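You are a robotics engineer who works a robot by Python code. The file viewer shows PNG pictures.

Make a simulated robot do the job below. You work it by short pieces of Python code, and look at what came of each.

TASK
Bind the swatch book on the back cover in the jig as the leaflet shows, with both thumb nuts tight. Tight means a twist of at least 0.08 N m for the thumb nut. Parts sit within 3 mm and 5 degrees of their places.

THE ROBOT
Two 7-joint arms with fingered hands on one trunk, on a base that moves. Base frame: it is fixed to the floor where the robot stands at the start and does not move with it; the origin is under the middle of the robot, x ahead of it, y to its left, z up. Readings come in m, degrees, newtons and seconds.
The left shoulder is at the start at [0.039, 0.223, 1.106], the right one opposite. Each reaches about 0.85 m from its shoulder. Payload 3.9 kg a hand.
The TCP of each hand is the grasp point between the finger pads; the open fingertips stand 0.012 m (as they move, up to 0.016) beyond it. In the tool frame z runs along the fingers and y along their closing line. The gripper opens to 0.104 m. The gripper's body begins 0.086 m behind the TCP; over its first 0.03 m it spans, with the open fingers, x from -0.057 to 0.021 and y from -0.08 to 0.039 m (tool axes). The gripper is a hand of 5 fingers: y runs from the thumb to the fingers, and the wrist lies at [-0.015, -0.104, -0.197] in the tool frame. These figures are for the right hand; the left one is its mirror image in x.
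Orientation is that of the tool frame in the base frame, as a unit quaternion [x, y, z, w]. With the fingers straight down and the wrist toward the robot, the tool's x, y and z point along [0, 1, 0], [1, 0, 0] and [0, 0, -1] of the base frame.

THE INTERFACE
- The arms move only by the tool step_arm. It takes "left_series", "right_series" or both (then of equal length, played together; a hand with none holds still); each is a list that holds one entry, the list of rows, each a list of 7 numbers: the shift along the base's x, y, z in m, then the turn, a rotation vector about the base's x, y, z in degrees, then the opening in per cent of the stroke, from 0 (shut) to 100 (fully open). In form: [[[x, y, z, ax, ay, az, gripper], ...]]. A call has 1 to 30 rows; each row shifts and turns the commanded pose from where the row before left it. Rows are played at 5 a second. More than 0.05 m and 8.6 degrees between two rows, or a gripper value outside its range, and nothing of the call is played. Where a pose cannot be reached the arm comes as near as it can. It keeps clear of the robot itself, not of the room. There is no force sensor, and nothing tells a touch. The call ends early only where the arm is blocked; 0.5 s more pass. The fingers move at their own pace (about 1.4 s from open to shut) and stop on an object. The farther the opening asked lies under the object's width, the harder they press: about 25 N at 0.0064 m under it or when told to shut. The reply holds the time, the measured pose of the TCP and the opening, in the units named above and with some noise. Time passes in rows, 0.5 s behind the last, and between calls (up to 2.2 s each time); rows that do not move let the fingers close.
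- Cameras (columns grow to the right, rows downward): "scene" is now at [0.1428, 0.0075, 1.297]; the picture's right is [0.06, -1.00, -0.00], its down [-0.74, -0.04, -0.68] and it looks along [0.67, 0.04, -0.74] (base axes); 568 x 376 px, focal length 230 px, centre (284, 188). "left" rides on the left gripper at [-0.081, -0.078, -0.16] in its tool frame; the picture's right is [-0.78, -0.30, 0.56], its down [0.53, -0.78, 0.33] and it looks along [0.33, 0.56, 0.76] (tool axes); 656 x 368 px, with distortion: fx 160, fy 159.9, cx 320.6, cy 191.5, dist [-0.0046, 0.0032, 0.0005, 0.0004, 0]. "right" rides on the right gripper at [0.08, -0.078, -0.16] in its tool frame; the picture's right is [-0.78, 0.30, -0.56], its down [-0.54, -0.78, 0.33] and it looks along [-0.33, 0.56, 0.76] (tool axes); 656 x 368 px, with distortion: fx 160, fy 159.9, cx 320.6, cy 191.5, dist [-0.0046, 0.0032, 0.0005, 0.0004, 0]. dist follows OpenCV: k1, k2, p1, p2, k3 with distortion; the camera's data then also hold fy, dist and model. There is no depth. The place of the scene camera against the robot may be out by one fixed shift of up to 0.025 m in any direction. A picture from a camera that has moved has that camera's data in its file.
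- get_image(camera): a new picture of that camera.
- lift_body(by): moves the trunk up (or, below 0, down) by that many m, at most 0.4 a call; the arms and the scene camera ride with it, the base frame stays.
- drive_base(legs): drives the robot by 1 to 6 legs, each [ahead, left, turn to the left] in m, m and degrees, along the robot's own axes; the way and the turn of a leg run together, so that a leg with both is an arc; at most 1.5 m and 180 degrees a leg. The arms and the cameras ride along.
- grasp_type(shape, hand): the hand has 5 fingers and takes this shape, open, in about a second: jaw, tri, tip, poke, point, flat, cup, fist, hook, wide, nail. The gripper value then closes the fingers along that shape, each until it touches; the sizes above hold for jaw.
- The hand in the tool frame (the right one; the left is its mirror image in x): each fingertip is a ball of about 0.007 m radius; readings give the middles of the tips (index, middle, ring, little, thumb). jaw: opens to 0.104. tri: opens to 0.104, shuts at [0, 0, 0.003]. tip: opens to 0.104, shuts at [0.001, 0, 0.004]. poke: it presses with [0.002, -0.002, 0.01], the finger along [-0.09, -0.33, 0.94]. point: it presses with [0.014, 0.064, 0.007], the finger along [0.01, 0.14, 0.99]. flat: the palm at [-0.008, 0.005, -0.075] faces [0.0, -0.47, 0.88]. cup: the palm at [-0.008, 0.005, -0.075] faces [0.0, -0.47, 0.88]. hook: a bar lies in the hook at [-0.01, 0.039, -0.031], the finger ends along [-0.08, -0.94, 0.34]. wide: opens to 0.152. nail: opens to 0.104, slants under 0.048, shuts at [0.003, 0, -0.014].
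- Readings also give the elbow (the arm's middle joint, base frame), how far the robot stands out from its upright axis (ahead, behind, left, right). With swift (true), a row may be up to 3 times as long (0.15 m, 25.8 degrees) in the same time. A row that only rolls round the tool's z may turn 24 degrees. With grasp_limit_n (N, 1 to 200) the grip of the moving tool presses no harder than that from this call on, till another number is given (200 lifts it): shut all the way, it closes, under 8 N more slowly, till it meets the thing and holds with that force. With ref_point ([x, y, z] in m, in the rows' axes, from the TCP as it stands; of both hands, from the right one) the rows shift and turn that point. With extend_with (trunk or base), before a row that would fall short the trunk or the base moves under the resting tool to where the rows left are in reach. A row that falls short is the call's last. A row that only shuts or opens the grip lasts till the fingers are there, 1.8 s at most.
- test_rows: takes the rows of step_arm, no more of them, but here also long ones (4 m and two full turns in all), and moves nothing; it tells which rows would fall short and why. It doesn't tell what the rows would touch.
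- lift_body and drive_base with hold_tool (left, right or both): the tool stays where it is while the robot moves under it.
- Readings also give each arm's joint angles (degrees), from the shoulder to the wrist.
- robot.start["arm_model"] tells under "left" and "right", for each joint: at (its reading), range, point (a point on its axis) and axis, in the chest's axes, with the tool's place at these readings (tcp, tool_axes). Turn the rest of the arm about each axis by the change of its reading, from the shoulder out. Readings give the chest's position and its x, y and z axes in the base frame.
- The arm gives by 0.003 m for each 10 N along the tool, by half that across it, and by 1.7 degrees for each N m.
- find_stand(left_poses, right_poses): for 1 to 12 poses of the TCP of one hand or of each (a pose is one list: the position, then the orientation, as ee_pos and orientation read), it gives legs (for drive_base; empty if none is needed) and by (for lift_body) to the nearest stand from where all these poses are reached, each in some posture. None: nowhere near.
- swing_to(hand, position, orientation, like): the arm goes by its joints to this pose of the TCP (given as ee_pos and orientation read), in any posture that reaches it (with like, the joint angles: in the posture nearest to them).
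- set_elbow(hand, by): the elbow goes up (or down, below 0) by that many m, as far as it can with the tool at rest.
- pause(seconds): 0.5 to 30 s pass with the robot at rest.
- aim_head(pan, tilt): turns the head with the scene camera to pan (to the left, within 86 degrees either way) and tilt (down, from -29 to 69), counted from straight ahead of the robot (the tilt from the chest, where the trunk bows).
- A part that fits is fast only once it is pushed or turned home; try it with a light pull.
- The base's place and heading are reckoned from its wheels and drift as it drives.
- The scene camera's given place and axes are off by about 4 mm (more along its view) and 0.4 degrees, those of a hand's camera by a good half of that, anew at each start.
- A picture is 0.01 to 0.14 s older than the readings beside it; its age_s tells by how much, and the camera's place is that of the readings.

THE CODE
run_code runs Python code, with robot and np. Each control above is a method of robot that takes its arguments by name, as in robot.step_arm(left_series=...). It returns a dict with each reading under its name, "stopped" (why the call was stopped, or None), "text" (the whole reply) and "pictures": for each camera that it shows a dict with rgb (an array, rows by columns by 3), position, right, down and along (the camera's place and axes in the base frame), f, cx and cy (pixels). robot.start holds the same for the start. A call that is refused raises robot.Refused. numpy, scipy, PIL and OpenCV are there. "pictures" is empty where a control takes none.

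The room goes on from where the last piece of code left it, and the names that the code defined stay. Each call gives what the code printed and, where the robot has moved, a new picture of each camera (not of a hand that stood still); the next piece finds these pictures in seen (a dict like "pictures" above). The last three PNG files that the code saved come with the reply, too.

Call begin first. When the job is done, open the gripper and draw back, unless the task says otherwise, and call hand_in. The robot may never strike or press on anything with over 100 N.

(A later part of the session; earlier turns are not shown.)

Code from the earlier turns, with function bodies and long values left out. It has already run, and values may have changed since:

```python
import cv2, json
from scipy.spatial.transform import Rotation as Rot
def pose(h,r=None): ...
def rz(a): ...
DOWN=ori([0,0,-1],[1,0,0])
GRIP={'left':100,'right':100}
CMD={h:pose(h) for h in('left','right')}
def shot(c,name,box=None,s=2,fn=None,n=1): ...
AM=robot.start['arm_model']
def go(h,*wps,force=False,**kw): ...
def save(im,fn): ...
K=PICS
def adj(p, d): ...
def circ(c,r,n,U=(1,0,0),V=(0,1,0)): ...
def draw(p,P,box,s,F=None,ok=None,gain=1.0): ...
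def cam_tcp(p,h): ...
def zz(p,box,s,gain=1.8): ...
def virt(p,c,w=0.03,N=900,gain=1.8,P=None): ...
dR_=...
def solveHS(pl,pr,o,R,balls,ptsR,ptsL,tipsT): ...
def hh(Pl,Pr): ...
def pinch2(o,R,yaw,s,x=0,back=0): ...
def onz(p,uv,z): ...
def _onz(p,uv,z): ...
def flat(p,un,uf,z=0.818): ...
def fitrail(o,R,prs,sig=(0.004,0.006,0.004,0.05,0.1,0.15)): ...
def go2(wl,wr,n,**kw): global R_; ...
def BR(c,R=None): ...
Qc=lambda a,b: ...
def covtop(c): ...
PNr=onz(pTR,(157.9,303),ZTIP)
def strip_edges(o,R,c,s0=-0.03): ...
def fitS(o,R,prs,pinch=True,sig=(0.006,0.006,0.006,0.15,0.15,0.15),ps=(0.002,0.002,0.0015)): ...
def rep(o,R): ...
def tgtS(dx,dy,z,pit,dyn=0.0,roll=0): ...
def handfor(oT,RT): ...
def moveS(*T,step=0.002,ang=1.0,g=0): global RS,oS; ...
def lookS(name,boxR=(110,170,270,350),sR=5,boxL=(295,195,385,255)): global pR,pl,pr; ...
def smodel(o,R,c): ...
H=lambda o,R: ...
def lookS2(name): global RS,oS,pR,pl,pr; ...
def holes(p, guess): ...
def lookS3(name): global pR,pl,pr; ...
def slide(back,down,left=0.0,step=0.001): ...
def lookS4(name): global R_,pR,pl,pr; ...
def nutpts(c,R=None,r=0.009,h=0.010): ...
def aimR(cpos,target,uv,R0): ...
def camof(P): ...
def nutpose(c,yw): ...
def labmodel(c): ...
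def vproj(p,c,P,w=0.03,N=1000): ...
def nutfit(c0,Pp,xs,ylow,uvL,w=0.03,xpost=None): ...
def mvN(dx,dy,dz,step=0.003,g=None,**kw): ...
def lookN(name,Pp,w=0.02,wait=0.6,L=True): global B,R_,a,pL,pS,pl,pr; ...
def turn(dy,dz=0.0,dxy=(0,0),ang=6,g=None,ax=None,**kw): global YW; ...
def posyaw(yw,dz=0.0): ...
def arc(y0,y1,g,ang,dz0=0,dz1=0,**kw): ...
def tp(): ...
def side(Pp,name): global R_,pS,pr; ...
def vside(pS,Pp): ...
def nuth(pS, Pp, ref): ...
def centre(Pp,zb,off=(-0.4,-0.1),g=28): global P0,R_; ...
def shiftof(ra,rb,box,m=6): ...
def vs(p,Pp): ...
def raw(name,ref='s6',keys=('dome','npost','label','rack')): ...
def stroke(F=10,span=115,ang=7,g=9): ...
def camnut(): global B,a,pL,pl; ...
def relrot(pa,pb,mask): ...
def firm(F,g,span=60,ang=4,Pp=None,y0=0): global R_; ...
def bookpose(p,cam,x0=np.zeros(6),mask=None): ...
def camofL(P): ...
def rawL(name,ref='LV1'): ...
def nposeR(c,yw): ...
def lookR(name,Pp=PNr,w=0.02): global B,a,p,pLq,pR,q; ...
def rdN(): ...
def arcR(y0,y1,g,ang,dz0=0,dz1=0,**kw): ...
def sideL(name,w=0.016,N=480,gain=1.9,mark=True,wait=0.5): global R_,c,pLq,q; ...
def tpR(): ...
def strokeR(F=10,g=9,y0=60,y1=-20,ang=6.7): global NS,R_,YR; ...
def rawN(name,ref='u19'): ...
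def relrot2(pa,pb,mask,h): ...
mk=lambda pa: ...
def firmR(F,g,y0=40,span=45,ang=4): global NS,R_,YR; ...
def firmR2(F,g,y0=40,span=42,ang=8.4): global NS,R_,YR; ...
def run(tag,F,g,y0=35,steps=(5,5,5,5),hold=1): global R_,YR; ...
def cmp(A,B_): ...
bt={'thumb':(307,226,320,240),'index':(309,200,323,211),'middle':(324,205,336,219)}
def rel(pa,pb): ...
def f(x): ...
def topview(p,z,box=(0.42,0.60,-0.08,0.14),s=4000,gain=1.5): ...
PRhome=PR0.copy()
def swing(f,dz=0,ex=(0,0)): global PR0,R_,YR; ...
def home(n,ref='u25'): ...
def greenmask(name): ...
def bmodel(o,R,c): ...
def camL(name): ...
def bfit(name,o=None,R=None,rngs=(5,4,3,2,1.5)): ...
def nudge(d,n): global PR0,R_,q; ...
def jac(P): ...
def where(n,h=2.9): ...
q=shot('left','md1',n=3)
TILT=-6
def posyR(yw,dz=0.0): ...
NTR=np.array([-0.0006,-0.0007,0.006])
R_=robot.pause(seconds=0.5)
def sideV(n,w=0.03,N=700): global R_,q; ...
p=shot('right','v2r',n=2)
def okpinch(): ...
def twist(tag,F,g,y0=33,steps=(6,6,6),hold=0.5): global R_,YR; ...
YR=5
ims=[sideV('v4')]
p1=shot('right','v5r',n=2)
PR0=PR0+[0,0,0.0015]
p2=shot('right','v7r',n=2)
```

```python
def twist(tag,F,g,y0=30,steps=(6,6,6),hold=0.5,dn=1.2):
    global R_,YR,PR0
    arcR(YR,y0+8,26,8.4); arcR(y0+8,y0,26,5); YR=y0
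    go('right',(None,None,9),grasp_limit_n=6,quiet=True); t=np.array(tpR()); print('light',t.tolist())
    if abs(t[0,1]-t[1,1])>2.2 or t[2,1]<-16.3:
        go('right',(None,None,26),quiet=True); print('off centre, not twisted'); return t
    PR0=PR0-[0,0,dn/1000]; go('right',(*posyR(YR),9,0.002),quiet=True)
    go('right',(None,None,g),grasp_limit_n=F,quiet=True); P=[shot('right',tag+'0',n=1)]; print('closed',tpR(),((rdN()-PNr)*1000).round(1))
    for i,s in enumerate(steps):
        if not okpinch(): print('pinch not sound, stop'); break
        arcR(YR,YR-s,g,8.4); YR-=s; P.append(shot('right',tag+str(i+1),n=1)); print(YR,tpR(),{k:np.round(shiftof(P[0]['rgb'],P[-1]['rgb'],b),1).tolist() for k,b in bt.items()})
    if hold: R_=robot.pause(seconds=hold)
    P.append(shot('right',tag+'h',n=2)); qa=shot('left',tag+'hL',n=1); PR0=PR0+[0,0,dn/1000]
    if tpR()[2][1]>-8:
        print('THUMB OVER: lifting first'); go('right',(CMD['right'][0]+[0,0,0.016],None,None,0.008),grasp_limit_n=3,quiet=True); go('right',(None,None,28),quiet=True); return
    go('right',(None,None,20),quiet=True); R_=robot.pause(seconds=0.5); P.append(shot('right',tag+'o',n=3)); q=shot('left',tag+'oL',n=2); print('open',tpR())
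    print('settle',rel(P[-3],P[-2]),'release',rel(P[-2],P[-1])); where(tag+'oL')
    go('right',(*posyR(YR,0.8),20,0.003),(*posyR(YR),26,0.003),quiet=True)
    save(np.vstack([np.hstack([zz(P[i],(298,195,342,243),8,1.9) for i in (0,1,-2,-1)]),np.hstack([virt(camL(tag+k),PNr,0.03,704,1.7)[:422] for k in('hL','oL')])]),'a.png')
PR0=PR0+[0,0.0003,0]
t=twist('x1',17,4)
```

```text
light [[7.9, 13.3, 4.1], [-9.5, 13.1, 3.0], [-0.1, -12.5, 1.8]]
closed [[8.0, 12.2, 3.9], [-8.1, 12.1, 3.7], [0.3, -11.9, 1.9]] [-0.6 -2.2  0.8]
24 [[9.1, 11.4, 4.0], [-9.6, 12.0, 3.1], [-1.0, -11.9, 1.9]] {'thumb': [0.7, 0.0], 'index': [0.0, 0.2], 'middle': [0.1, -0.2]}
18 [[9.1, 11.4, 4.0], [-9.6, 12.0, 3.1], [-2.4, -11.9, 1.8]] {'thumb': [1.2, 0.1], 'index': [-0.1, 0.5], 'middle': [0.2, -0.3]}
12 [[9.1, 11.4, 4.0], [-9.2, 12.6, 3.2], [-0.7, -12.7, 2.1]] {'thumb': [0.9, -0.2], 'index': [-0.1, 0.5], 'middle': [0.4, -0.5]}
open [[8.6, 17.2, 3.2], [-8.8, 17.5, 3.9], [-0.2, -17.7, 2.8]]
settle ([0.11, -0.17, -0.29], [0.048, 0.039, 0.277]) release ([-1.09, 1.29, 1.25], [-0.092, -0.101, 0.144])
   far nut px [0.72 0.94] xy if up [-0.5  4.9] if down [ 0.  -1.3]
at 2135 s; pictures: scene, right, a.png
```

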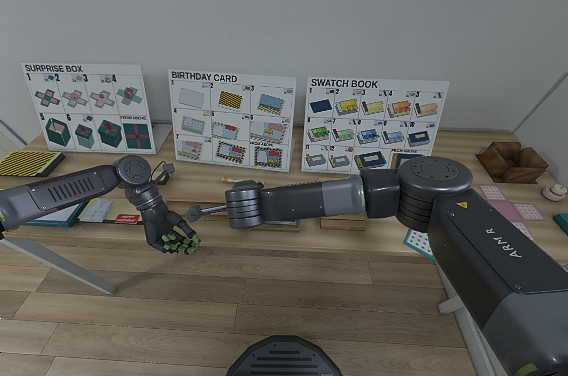

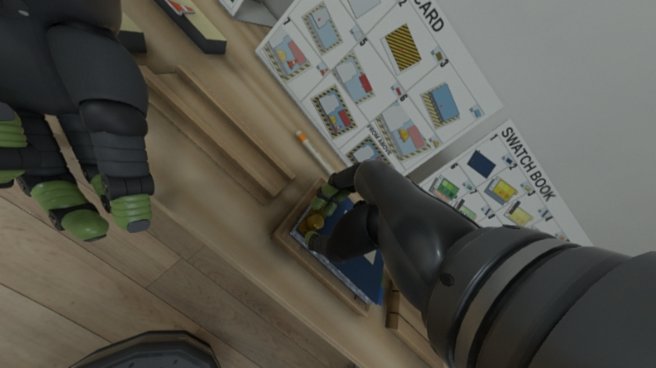

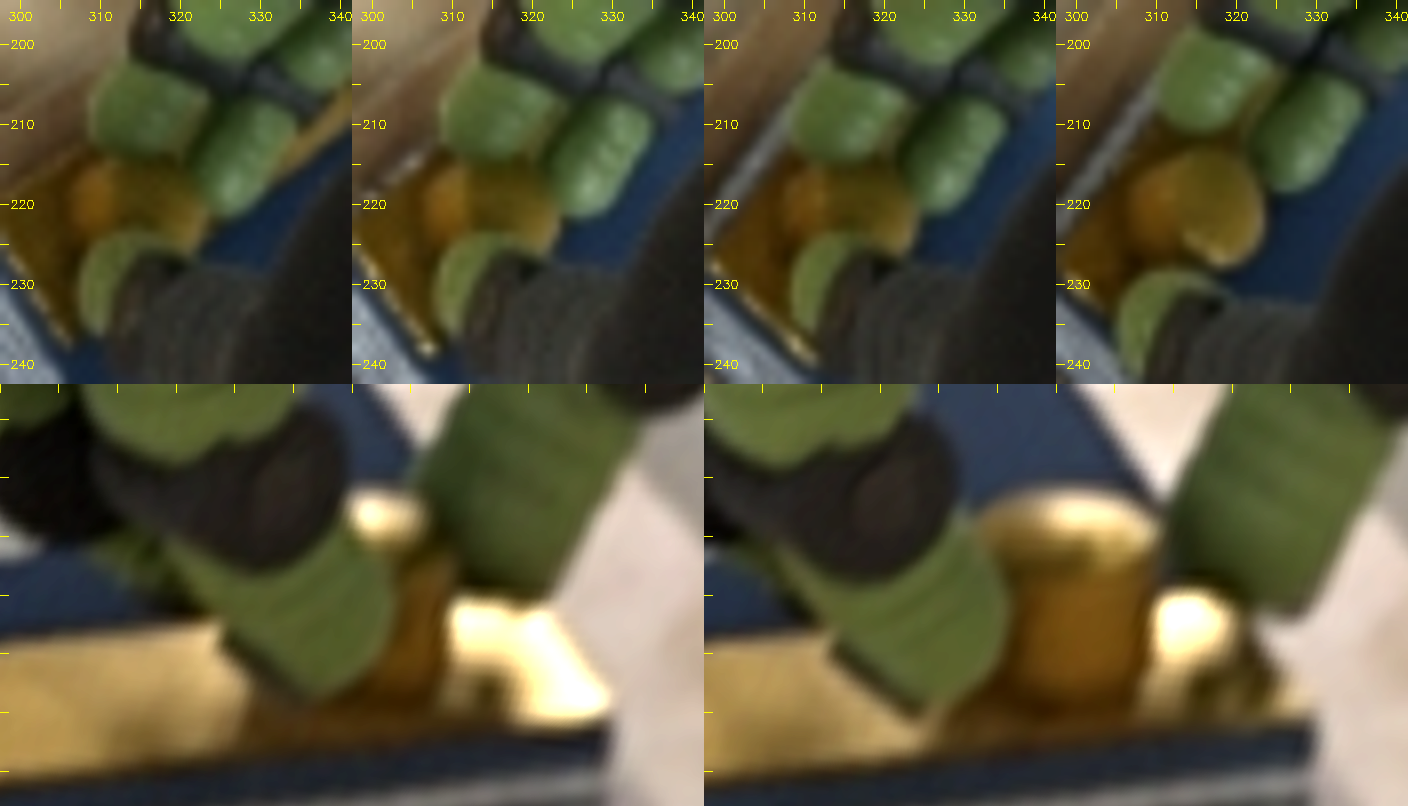

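```python
PR0=PR0+[0.0003,0.0004,0]
t=twist('x2',20,3,steps=(8,8),dn=1.8)
```

```text
light [[8.4, 11.9, 3.2], [-8.5, 13.7, 2.7], [0.4, -12.5, 2.0]]
closed [[8.8, 10.5, 2.8], [-9.6, 12.9, 1.2], [1.1, -10.8, 1.6]] [-2.6  0.   2.4]
22 [[8.0, 9.8, 2.7], [-9.5, 12.7, 3.0], [-0.2, -11.0, 2.5]] {'thumb': [0.4, 0.0], 'index': [0.7, 1.0], 'middle': [0.0, -0.2]}
14 [[8.2, 9.2, 3.1], [-8.3, 13.8, 2.6], [-2.3, -10.7, 1.7]] {'thumb': [1.8, 0.3], 'index': [0.8, 1.4], 'middle': [0.0, -0.3]}
open [[9.5, 15.6, 3.1], [-8.6, 16.0, 3.2], [-1.4, -17.1, 1.6]]
settle ([-0.23, -0.18, -0.06], [-0.008, -0.041, 0.093]) release ([-2.25, 1.28, 1.64], [0.07, -0.147, 0.205])
   far nut px [0.7  0.72] xy if up [-0.4  5.2] if down [ 0. -1.]
at 2144 s; pictures: scene, a.png
```

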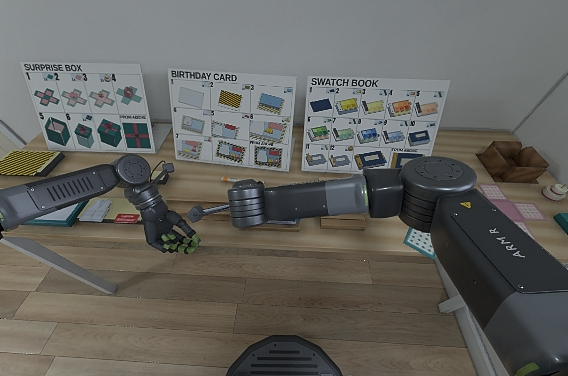

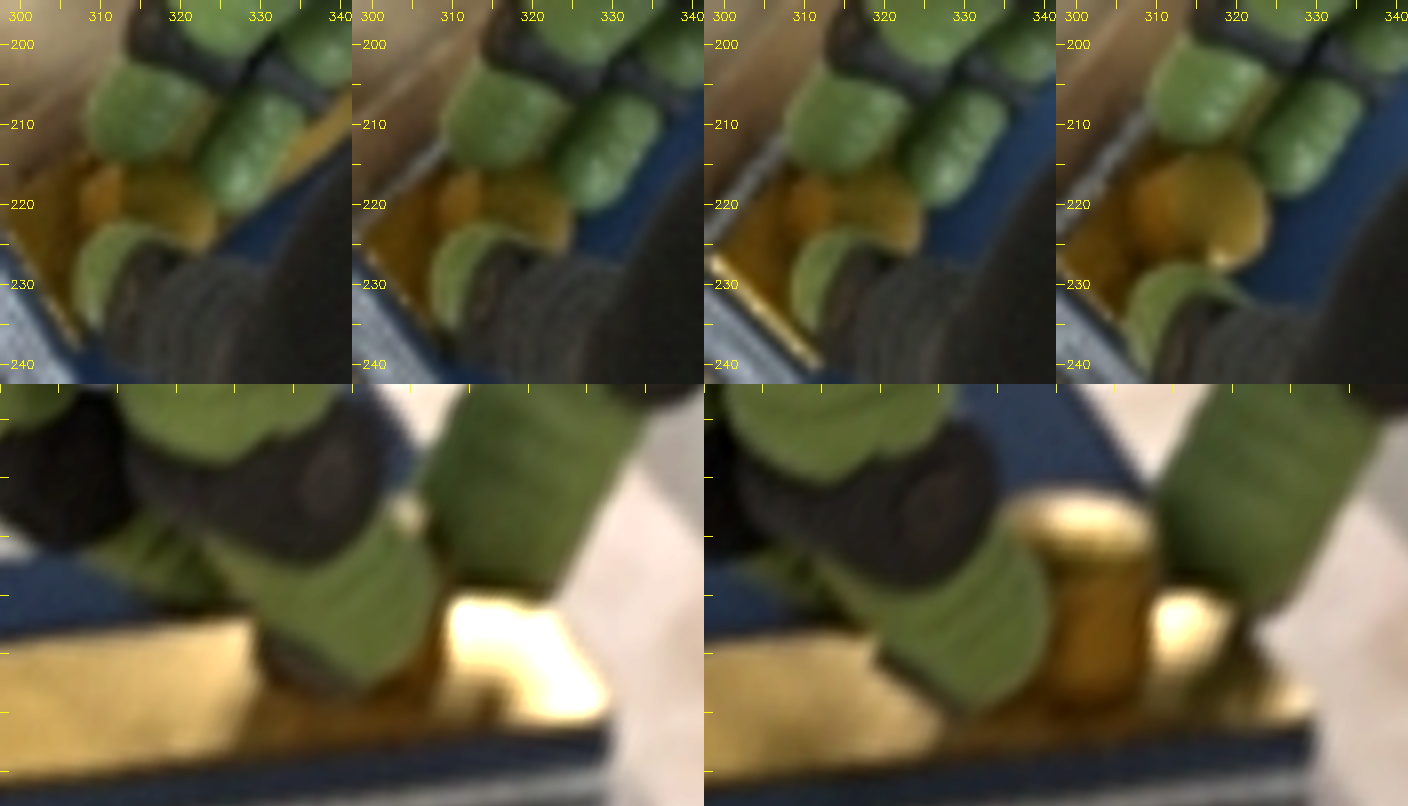

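```python
PR0=PR0+[0.0003,-0.0006,0]
t=twist('x3',20,3,steps=(16.8,),dn=1.8)
import shutil; shutil.copy('a.png','b.png')
t=twist('x4',20,3,steps=(16.8,),dn=1.8)
```

```text
light [[8.8, 12.2, 3.6], [-7.6, 11.8, 3.6], [0.0, -14.1, 3.2]]
closed [[10.4, 11.3, 4.4], [-8.8, 8.6, 3.7], [0.3, -11.9, 3.4]] [ 0.7 -1.3 -0.3]
13.2 [[8.1, 11.2, 4.0], [-9.1, 10.0, 3.6], [-4.0, -11.9, 2.2]] {'thumb': [3.0, 0.4], 'index': [1.1, 0.3], 'middle': [0.0, -0.3]}
open [[8.9, 17.5, 4.6], [-8.4, 17.6, 4.5], [-0.3, -19.1, 3.5]]
settle ([-1.39, -0.24, 0.16], [-0.009, -0.1, 0.054]) release ([0.95, 0.57, 0.3], [-0.047, 0.116, 0.036])
   far nut px [0.15 0.85] xy if up [-0.6  5.1] if down [-0.1 -1.1]
light [[8.1, 12.9, 4.0], [-9.8, 12.7, 2.4], [0.2, -13.1, 3.4]]
closed [[8.9, 11.1, 3.8], [-9.6, 12.0, 3.0], [-0.4, -11.9, 2.7]] [ 0.  -1.5  1.8]
13.2 [[8.4, 10.7, 2.4], [-8.6, 12.0, 3.4], [-2.8, -11.0, 2.0]] {'thumb': [2.2, 0.1], 'index': [0.1, 0.6], 'middle': [0.1, -0.1]}
open [[8.8, 15.9, 4.1], [-9.7, 15.5, 3.1], [-3.1, -18.7, 2.5]]
settle ([-0.11, -0.2, -0.21], [0.043, -0.018, -0.068]) release ([-1.95, 0.57, 1.89], [0.181, -0.152, 0.131])
   far nut px [0.32 0.64] xy if up [-0.5  5.4] if down [-0.  -0.9]
at 2162 s; pictures: scene, b.png, a.png
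```

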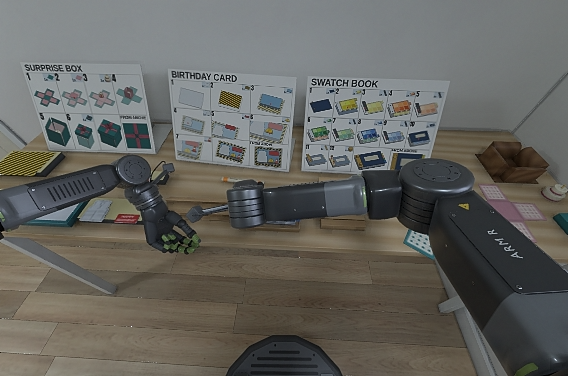

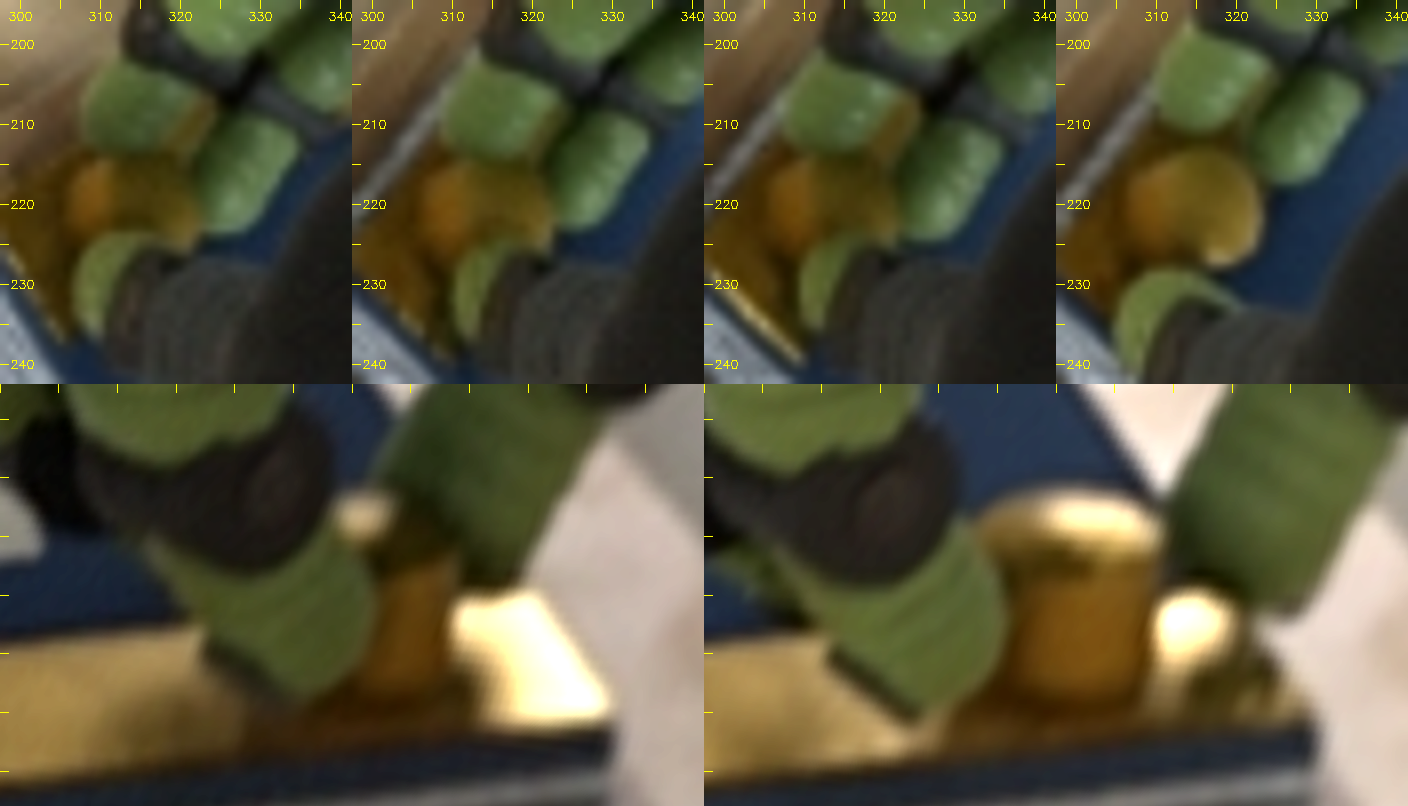

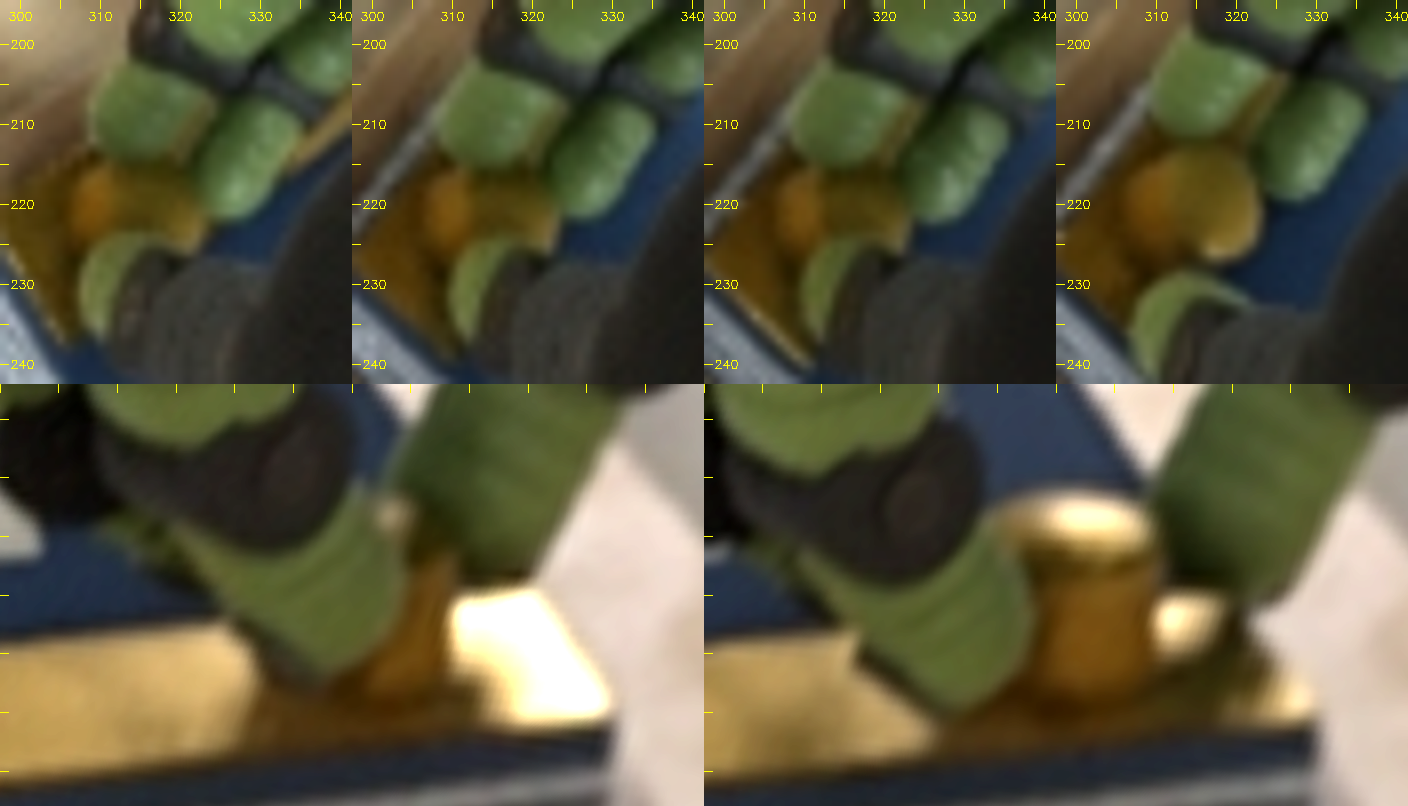

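```python
arcR(YR,-20,26,8); YR=-20; R_=robot.pause(seconds=0.5)
q=shot('left','kn0',n=12)
def hp(name,box,s=12,g=6):
    r=K[name]['rgb'].astype(np.float32).mean(2); x0,y0,x1,y1=box; d=r-cv2.GaussianBlur(r,(0,0),1.6)
    return cv2.resize(np.clip(128+d[y0:y1,x0:x1]*g,0,255).astype(np.uint8),None,fx=s,fy=s,interpolation=cv2.INTER_CUBIC)
save(np.hstack([zz(q,(585,210,656,258),10,1.8),cv2.cvtColor(hp('kn0',(585,210,656,258),10,10),cv2.COLOR_GRAY2RGB)]),'a.png')
ns=['u15','u16','u17','u18','u19','u19b','u20','u21','u22','u23','u24','u25']
T_=[cv2.resize(np.clip(K[n]['rgb'][234:266,463:500].astype(np.float32)*1.5,0,255).astype(np.uint8),None,fx=9,fy=9,interpolation=cv2.INTER_CUBIC) for n in ns]
save(np.vstack([np.hstack(T_[i:i+4]) for i in(0,4,8)]),'b.png')
for j in AM['right'].keys(): print(j,np.round(AM['right'][j],3).tolist() if not isinstance(AM['right'][j],dict) else AM['right'][j])
```

```text
at [126.78, 31.02, -88.41, 115.17, -95.24, 90.81, -95.87]
range [[-66.0, 170.0], [-23.0, 147.0], [-147.0, 147.0], [2.0, 144.0], [-164.0, 164.0], [-115.0, 115.0], [-172.0, 172.0]]
point [[0.039, -0.155, 0.0], [0.039, -0.224, 0.0], [0.106, -0.275, 0.051], [0.272, -0.376, 0.175], [0.294, -0.282, 0.195], [0.308, -0.078, 0.212], [0.345, -0.078, 0.172]]
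axis [[0.0, -1.0, -0.001], [0.599, 0.001, -0.8], [0.686, -0.516, 0.513], [-0.611, -0.025, 0.792], [0.066, 0.994, 0.082], [-0.73, 0.104, -0.675], [0.679, 0.001, -0.734]]
Traceback (most recent call last):
  File "code467", line 11, in <module>
    for j in AM['right'].keys(): print(j,np.round(AM['right'][j],3).tolist() if not isinstance(AM['right'][j],dict) else AM['right'][j])
                                         ~~~~~~~~^^^^^^^^^^^^^^^^^^
numpy._core._exceptions._UFuncOutputCastingError: Cannot cast ufunc 'multiply' output from dtype('float64') to dtype('bool') with casting rule 'same_kind'
at 2164 s; pictures: scene, right, a.png, b.png
```

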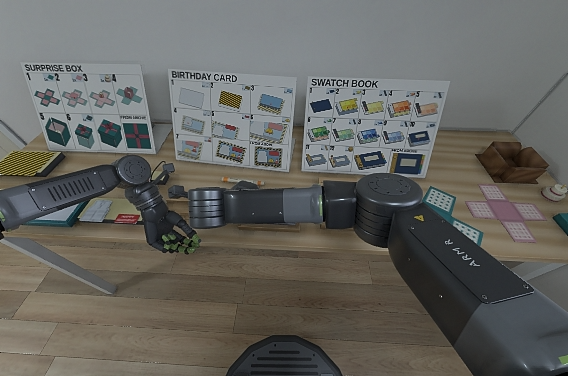

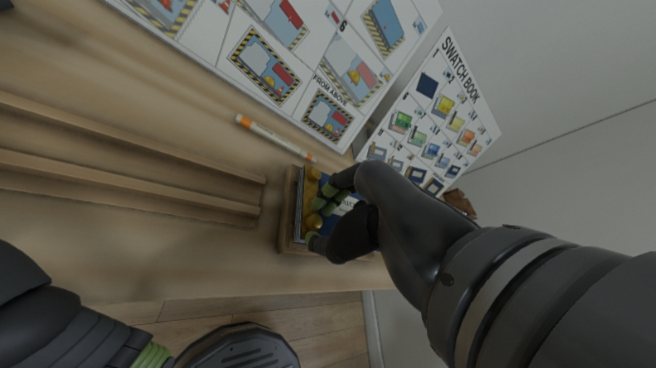

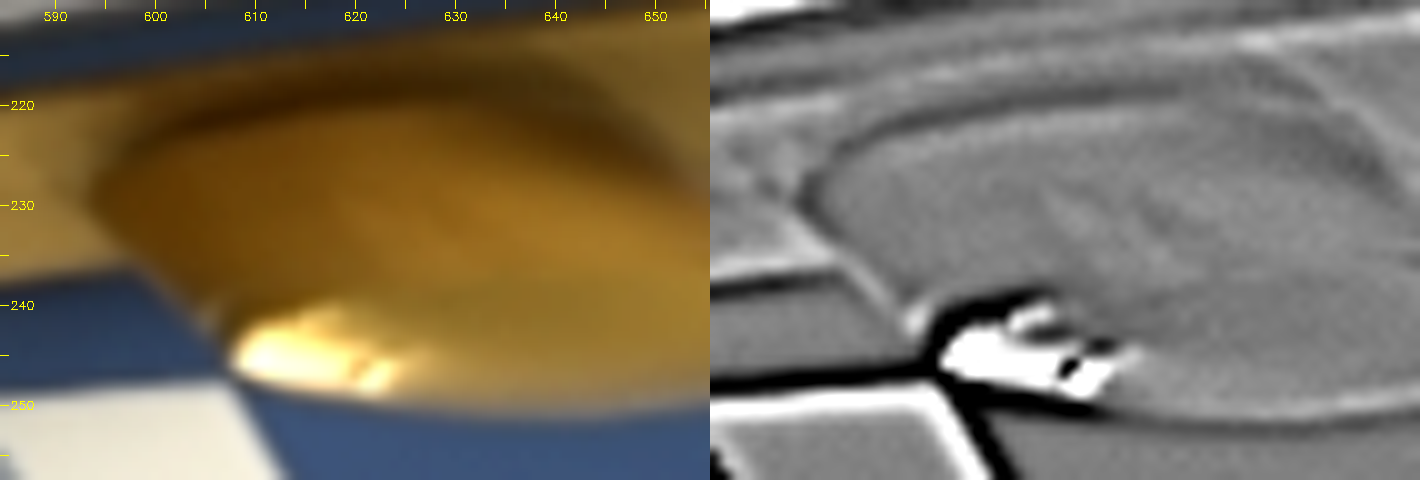

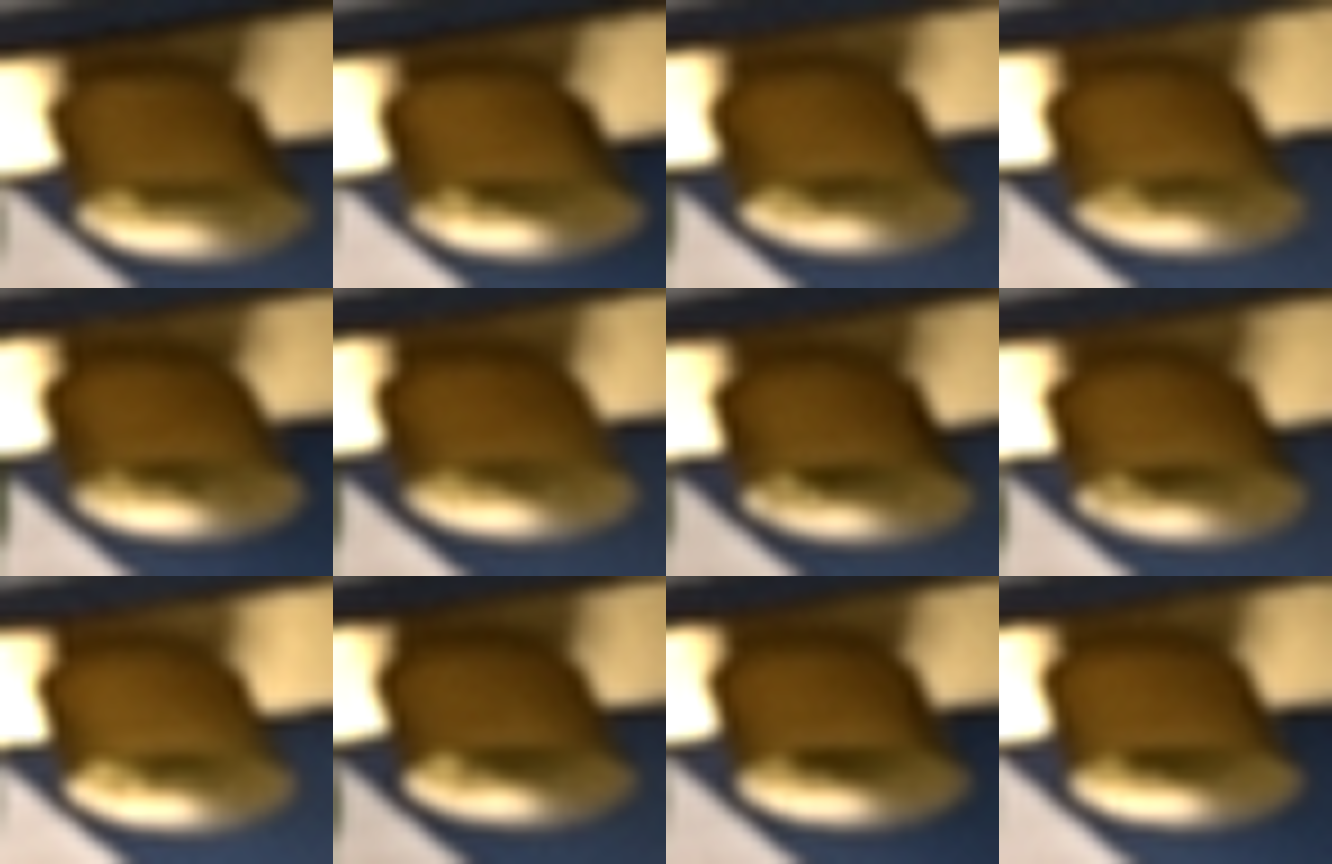

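```python
go('right',(CMD['right'][0]+[0,0,0.045],None,None,0.015),quiet=True)
go('right',((0.476,0.094,0.905),rz(15)*DOWN,None,0.015),ang=6,quiet=True)
for sh in ('tip','nail','poke'):
    R_=robot.grasp_type(shape=sh,hand='right'); GRIP['right']=100; R_=robot.pause(seconds=0.6)
    print(sh,R_['right_opening'],(np.array(R_['right_fingertips'])*1000).round(1).tolist())
    go('right',(None,None,17),grasp_limit_n=5,quiet=True); print('   17',R_['right_opening'],(np.array(R_['right_fingertips'])*1000).round(1).tolist())
q=shot('left','pk0L',n=2); p=shot('right','pk0',n=2)
save(zz(q,(400,220,656,368),4,1.6),'a.png'); save(zz(p,(250,160,410,300),6,1.7),'b.png')
```

```text
tip 0.1041 [[0.7, 57.8, 1.9], [-8.9, -4.1, -46.8], [-25.1, -7.0, -55.4], [-36.9, -8.2, -62.4], [0.3, -58.6, 2.1]]
   17 0.0185 [[1.0, 14.7, 4.1], [-8.9, -4.1, -46.8], [-25.1, -7.0, -55.7], [-36.4, -7.6, -62.3], [-0.5, -16.9, 3.3]]
nail 0.0932 [[-0.4, 53.8, 3.7], [-8.9, -4.1, -46.8], [-25.3, -7.6, -55.0], [-36.4, -7.6, -62.3], [0.3, -60.0, 0.9]]
   17 0.0187 [[3.6, 16.1, -14.1], [-8.9, -4.1, -46.8], [-25.3, -7.6, -55.0], [-36.4, -7.6, -62.3], [1.0, -17.3, -14.2]]
poke 0.0 [[2.4, 0.0, 3.4], [-9.4, -3.4, -46.5], [-25.1, -6.8, -54.9], [-36.1, -7.6, -62.5], [5.5, -3.0, -40.7]]
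   17 0.0 [[2.4, 0.0, 3.4], [-9.4, -3.4, -46.5], [-25.1, -6.8, -54.9], [-36.1, -7.6, -62.5], [5.5, -3.0, -40.7]]
at 2182 s; pictures: scene, right, a.png, b.png
```

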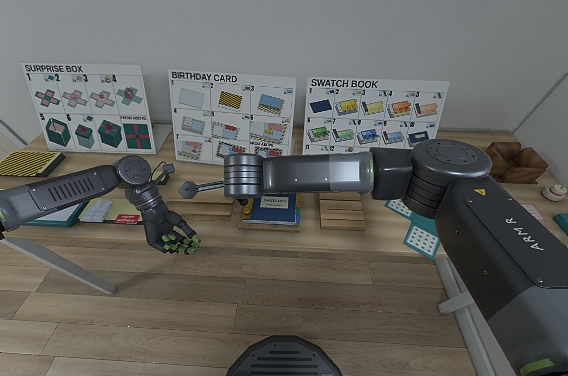

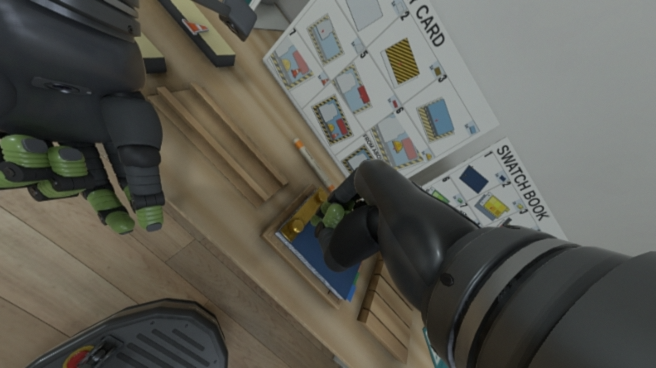

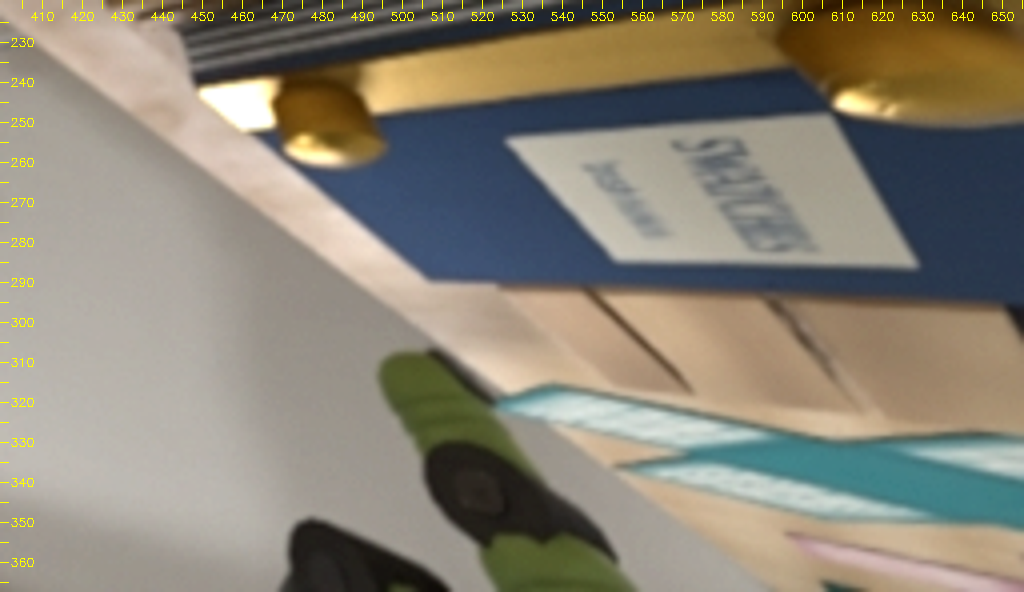

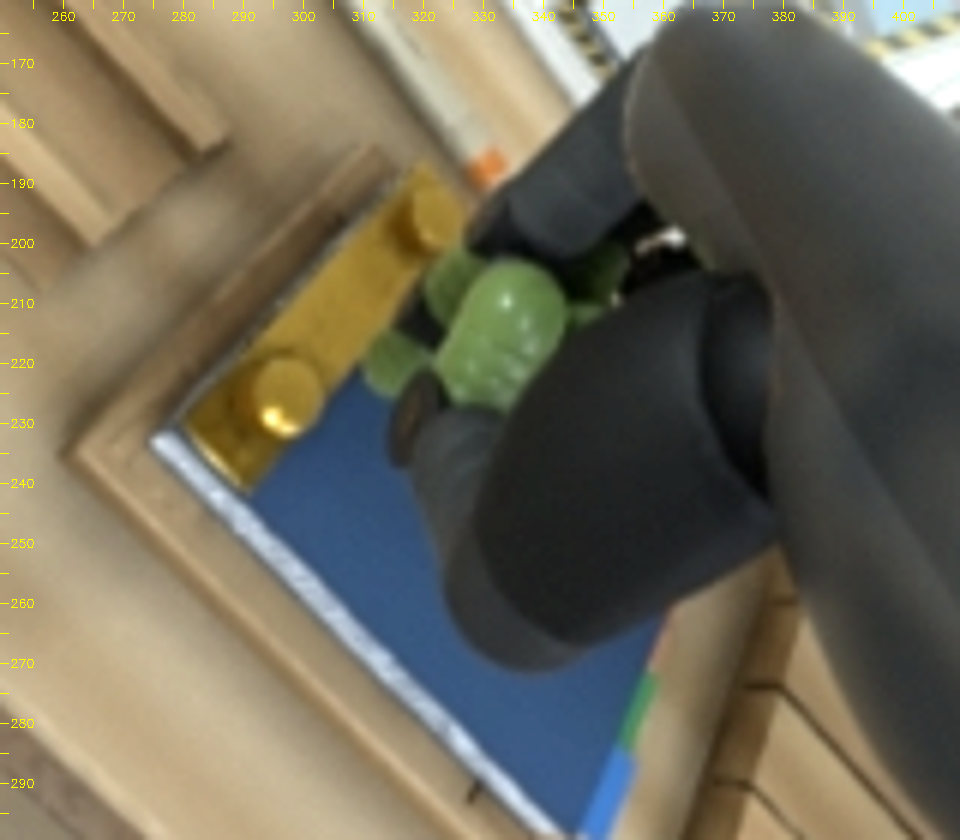

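```python
PRtri=PR0.copy(); print(PRtri)
TILT=-14; NTR=np.array([0.0024,0.0,0.0034]); YR=20
PR0=np.array([0.4756,0.0950,0.8545+0.007+0.004])
go('right',(posyR(YR)[0]+[0,0,0.02],posyR(YR)[1],None,0.012),(*posyR(YR),None,0.005),ang=5); R_=robot.pause(seconds=0.6)
def tipW(): a,B=pose('right'); return a+B.apply(R_['right_fingertips'][0])
def seeP(n,w=0.025,N=700):
    global q,p
    q=shot('left',n+'L',n=2); p=shot('right',n,n=2); t=tipW(); print(n,'tip-nut',((t-[0.4754,0.0925,0.8615])*1000).round(1),tpR()[0],'err',((pose('right')[0]-CMD['right'][0])*1000).round(1))
    return np.hstack([virt(camL(n+'L'),PNr+[0,0,0.008],w,N,1.7,P=np.array([t,[0.4754,0.0925,0.8545]])),draw(adj(p,dR_),np.array([t,[0.4754,0.0925,0.8545]]),(295,202,337,244),10,gain=1.9)])
save(seeP('pk1'),'a.png')
```

```text
[0.4758 0.0955 0.8527]
right [0.4756 0.0884 0.8693] y [0.913 0.326 0.247] z [ 0.235  0.074 -0.969] op 0.0 poke [76.4, 9.9, -101.2, 100.2, -160.2, 71.3, -92.1]
   err mm [-0.  -4.1  0.5] deg [-0.4 -0.4 -0.5]
pk1 tip-nut [ 0.2 -1.6  4.4] [2.4, 0.0, 3.4] err [-0.  -4.1  0.4]
at 2184 s; pictures: scene, right, a.png
```

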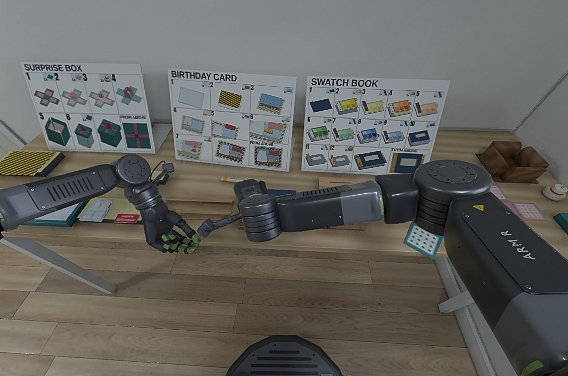

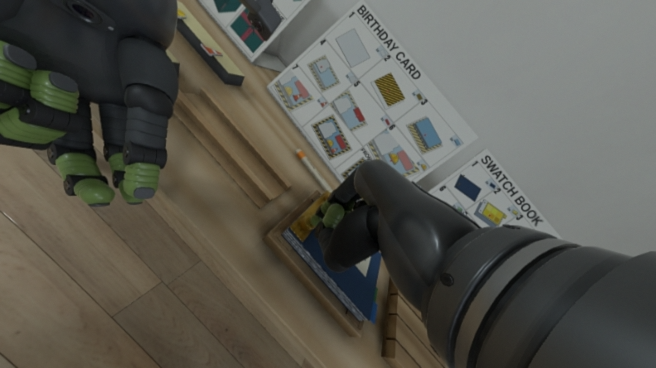

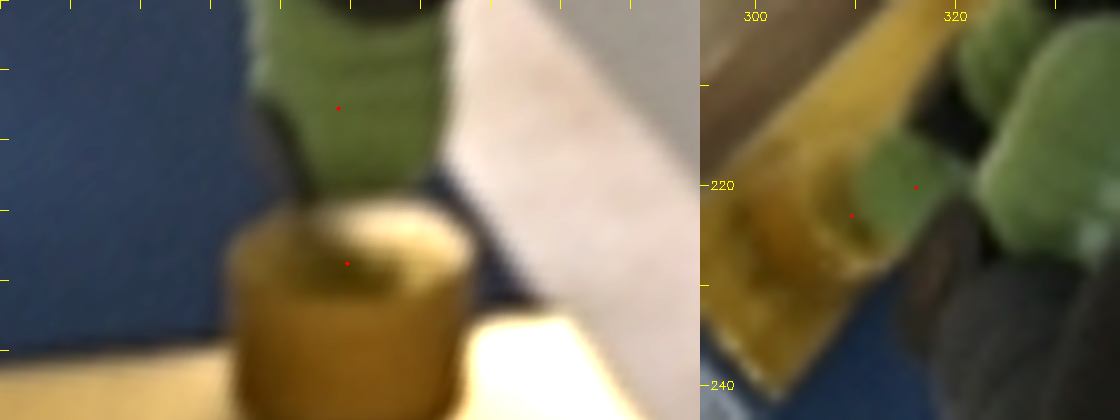

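```python
PR0=PR0+[-0.0008,0.0008,0]
ims=[]
for i,dz in enumerate((-4,-3,-3)):
    PR0=PR0+[0,0,dz/1000]; go('right',(*posyR(YR),None,0.002),quiet=True); R_=robot.pause(seconds=0.5); ims.append(seeP('pk%d'%(i+2)))
save(np.vstack(ims),'a.png')
```

```text
pk2 tip-nut [-0.6 -1.   3.2] [1.9, 0.3, 2.7] err [-0.3 -3.9  2.5]
pk3 tip-nut [ 0.3 -0.7  2.8] [1.5, 1.0, 3.1] err [-0.3 -3.5  5.3]
pk4 tip-nut [-0.6 -0.6  2.3] [2.0, -0.1, 3.2] err [-0.1 -3.4  8.1]
at 2188 s; pictures: scene, a.png
```

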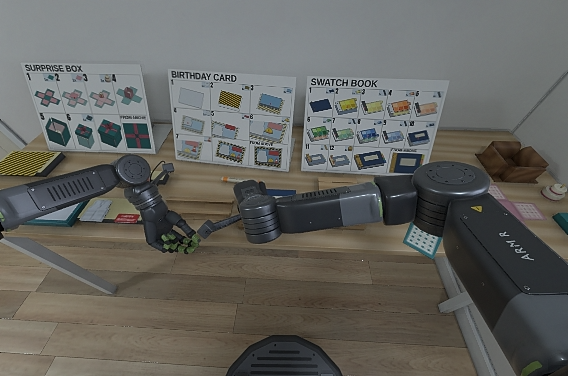

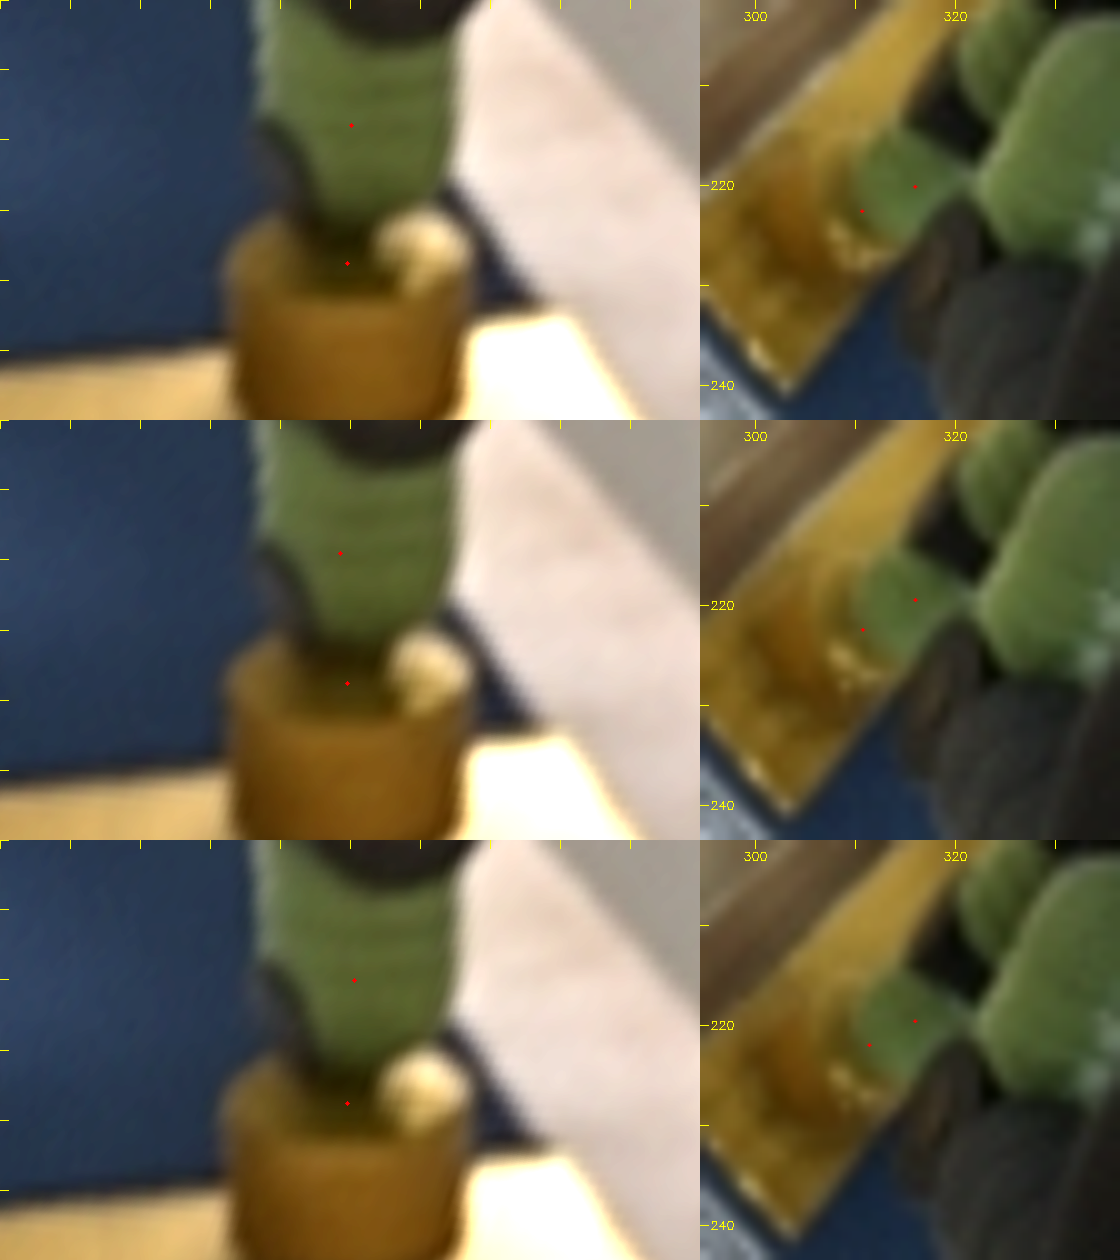

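```python
print(rel(K['pk2'],K['pk3']),rel(K['pk3'],K['pk4']))
def steps(tag,n=7,d=3):
    global YR,R_
    out=[]
    for i in range(n):
        arcR(YR,YR-d,None,d); YR-=d; R_=robot.pause(seconds=0.5); x=shot('right',tag+str(i),n=2)
        out.append((x,(pose('right')[1]*CMD['right'][1].inv()).as_rotvec(degrees=True)[2],tpR()[0],((pose('right')[0]-CMD['right'][0])*1000).round(1)))
    return out
A_=steps('pt'); im=seeP('pk5'); save(im,'a.png')
PR0=PR0+[0,0,0.011]; go('right',(*posyR(YR),None,0.004),quiet=True); arcR(YR,26,None,7); arcR(26,20,None,3); YR=20
B_=steps('pf')
for a_,b_ in zip(A_,B_): print(rel(b_[0],a_[0]),round(a_[1],2),round(b_[1],2),a_[2],a_[3])
```

```text
([0.35, 0.4, 0.25], [-0.176, 0.078, 0.007]) ([-0.34, 0.37, 0.03], [-0.248, -0.137, 0.011])
pk5 tip-nut [-2.2  2.   1.8] [2.4, 1.2, 3.2] err [-2.8 -1.3  7.3]
([-0.44, 0.05, -0.16], [-0.231, -0.266, 0.021]) -0.67 -0.5 [2.0, -0.1, 3.2] [ 0.1 -3.4  7.3]
([-0.65, -0.81, 2.96], [-0.836, -0.126, 0.077]) -0.9 -0.56 [2.0, -0.1, 3.2] [-2.  -2.6  7. ]
([0.18, -1.37, 3.01], [-0.513, 0.303, -0.526]) -0.37 -0.71 [2.1, 0.9, 3.2] [-0.8 -2.3  8.3]
([1.04, -1.5, 4.24], [-0.571, 0.449, 0.117]) -0.66 -0.47 [2.0, 0.5, 3.3] [-0.3 -2.2  7.9]
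([0.97, -1.49, 2.7], [-0.557, 0.333, -0.091]) -0.47 -0.44 [2.0, 0.5, 3.3] [-1.1 -2.1  7.1]
([1.72, -2.11, 2.03], [-0.383, 0.728, -0.181]) -0.23 -0.46 [2.4, 1.2, 3.2] [-1.4 -2.1  7.1]
([1.69, -2.58, 0.43], [-0.344, 0.648, -0.001]) -0.47 -0.63 [2.4, 1.2, 3.2] [-2.8 -1.3  7.3]
at 2208 s; pictures: scene, right, a.png
```

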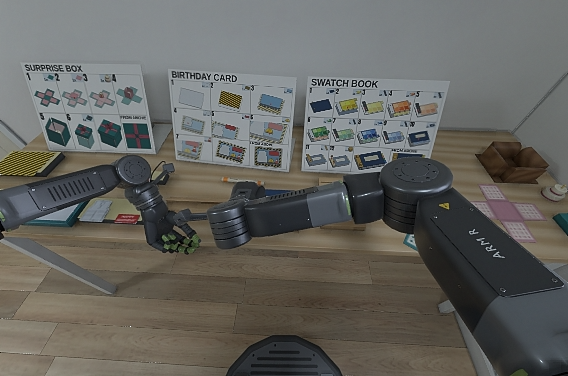

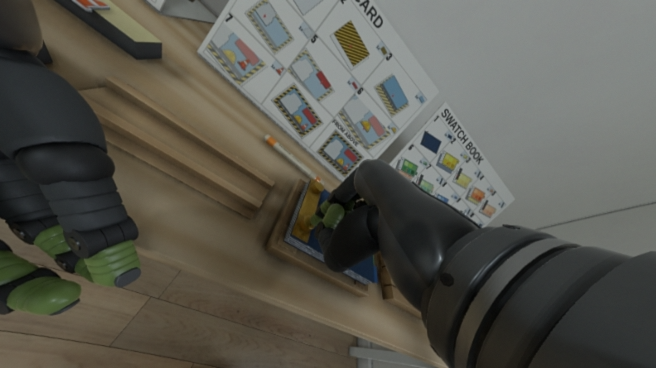

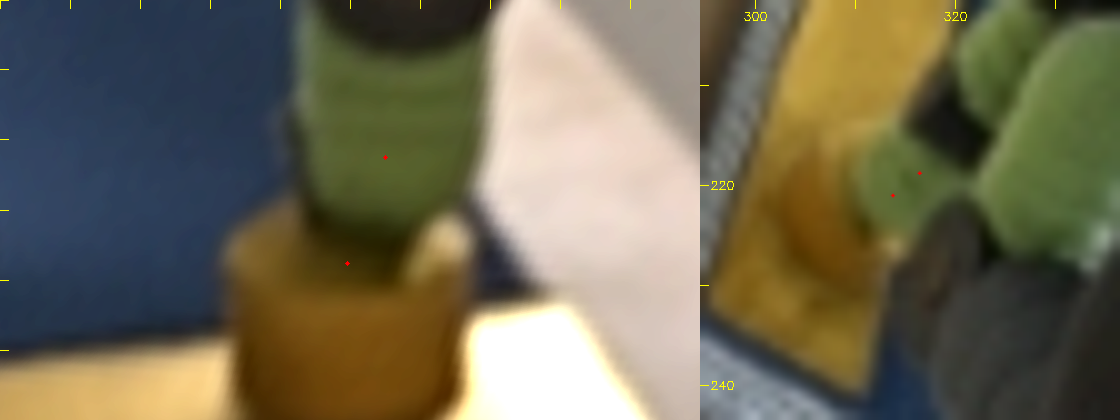

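```python
go('right',(CMD['right'][0]+[0,0,0.03],None,None,0.012),quiet=True)
go('right',((0.476,0.094,0.90),rz(15)*DOWN*Rot.from_euler('x',-5,degrees=True),None,0.012),ang=6,quiet=True)
R_=robot.grasp_type(shape='tip',hand='right'); GRIP['right']=100
go('right',(None,None,26),grasp_limit_n=6,quiet=True)
TILT=-5; NTR=np.array([0.0003,-0.0008,0.006]); YR=15; PR0=PRtri+[0,0.0003,0]
go('right',(posyR(YR)[0]+[0,0,0.012],posyR(YR)[1],26,0.012),(*posyR(YR),26,0.004),quiet=True)
im0=sideV('tp0'); p0=shot('right','tp0r',n=2); where('tp0')
go('right',(None,None,9),grasp_limit_n=5,quiet=True); im1=sideV('tp1'); p1=shot('right','tp1r',n=2)
def nutov(p):
    a,B=cam_tcp(adj(p,dR_),'right'); t=np.array(R_['right_fingertips'])[[0,4]]
    return draw(adj(p,dR_),np.vstack([nutpts(a+B.apply(NTR-[0,0,-0.002]))]),(298,195,342,243),12,gain=1.9)
save(np.hstack([im0,im1]),'a.png'); save(np.hstack([nutov(p0),nutov(p1)]),'b.png')
```

```text
tp0 [[0.5, 22.1, 4.3], [-9.2, -4.0, -48.2], [-0.2, -21.7, 2.7]] [ 0.3 -1.   1.9]
   far nut px [0.44 0.36] xy if up [-0.4  5.7] if down [ 0.  -0.5]
tp1 [[0.1, 13.5, 3.3], [-8.0, -2.2, -56.1], [0.0, -15.3, 2.6]] [ 0.8 -1.2  2.1]
at 2217 s; pictures: scene, right, a.png, b.png
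```

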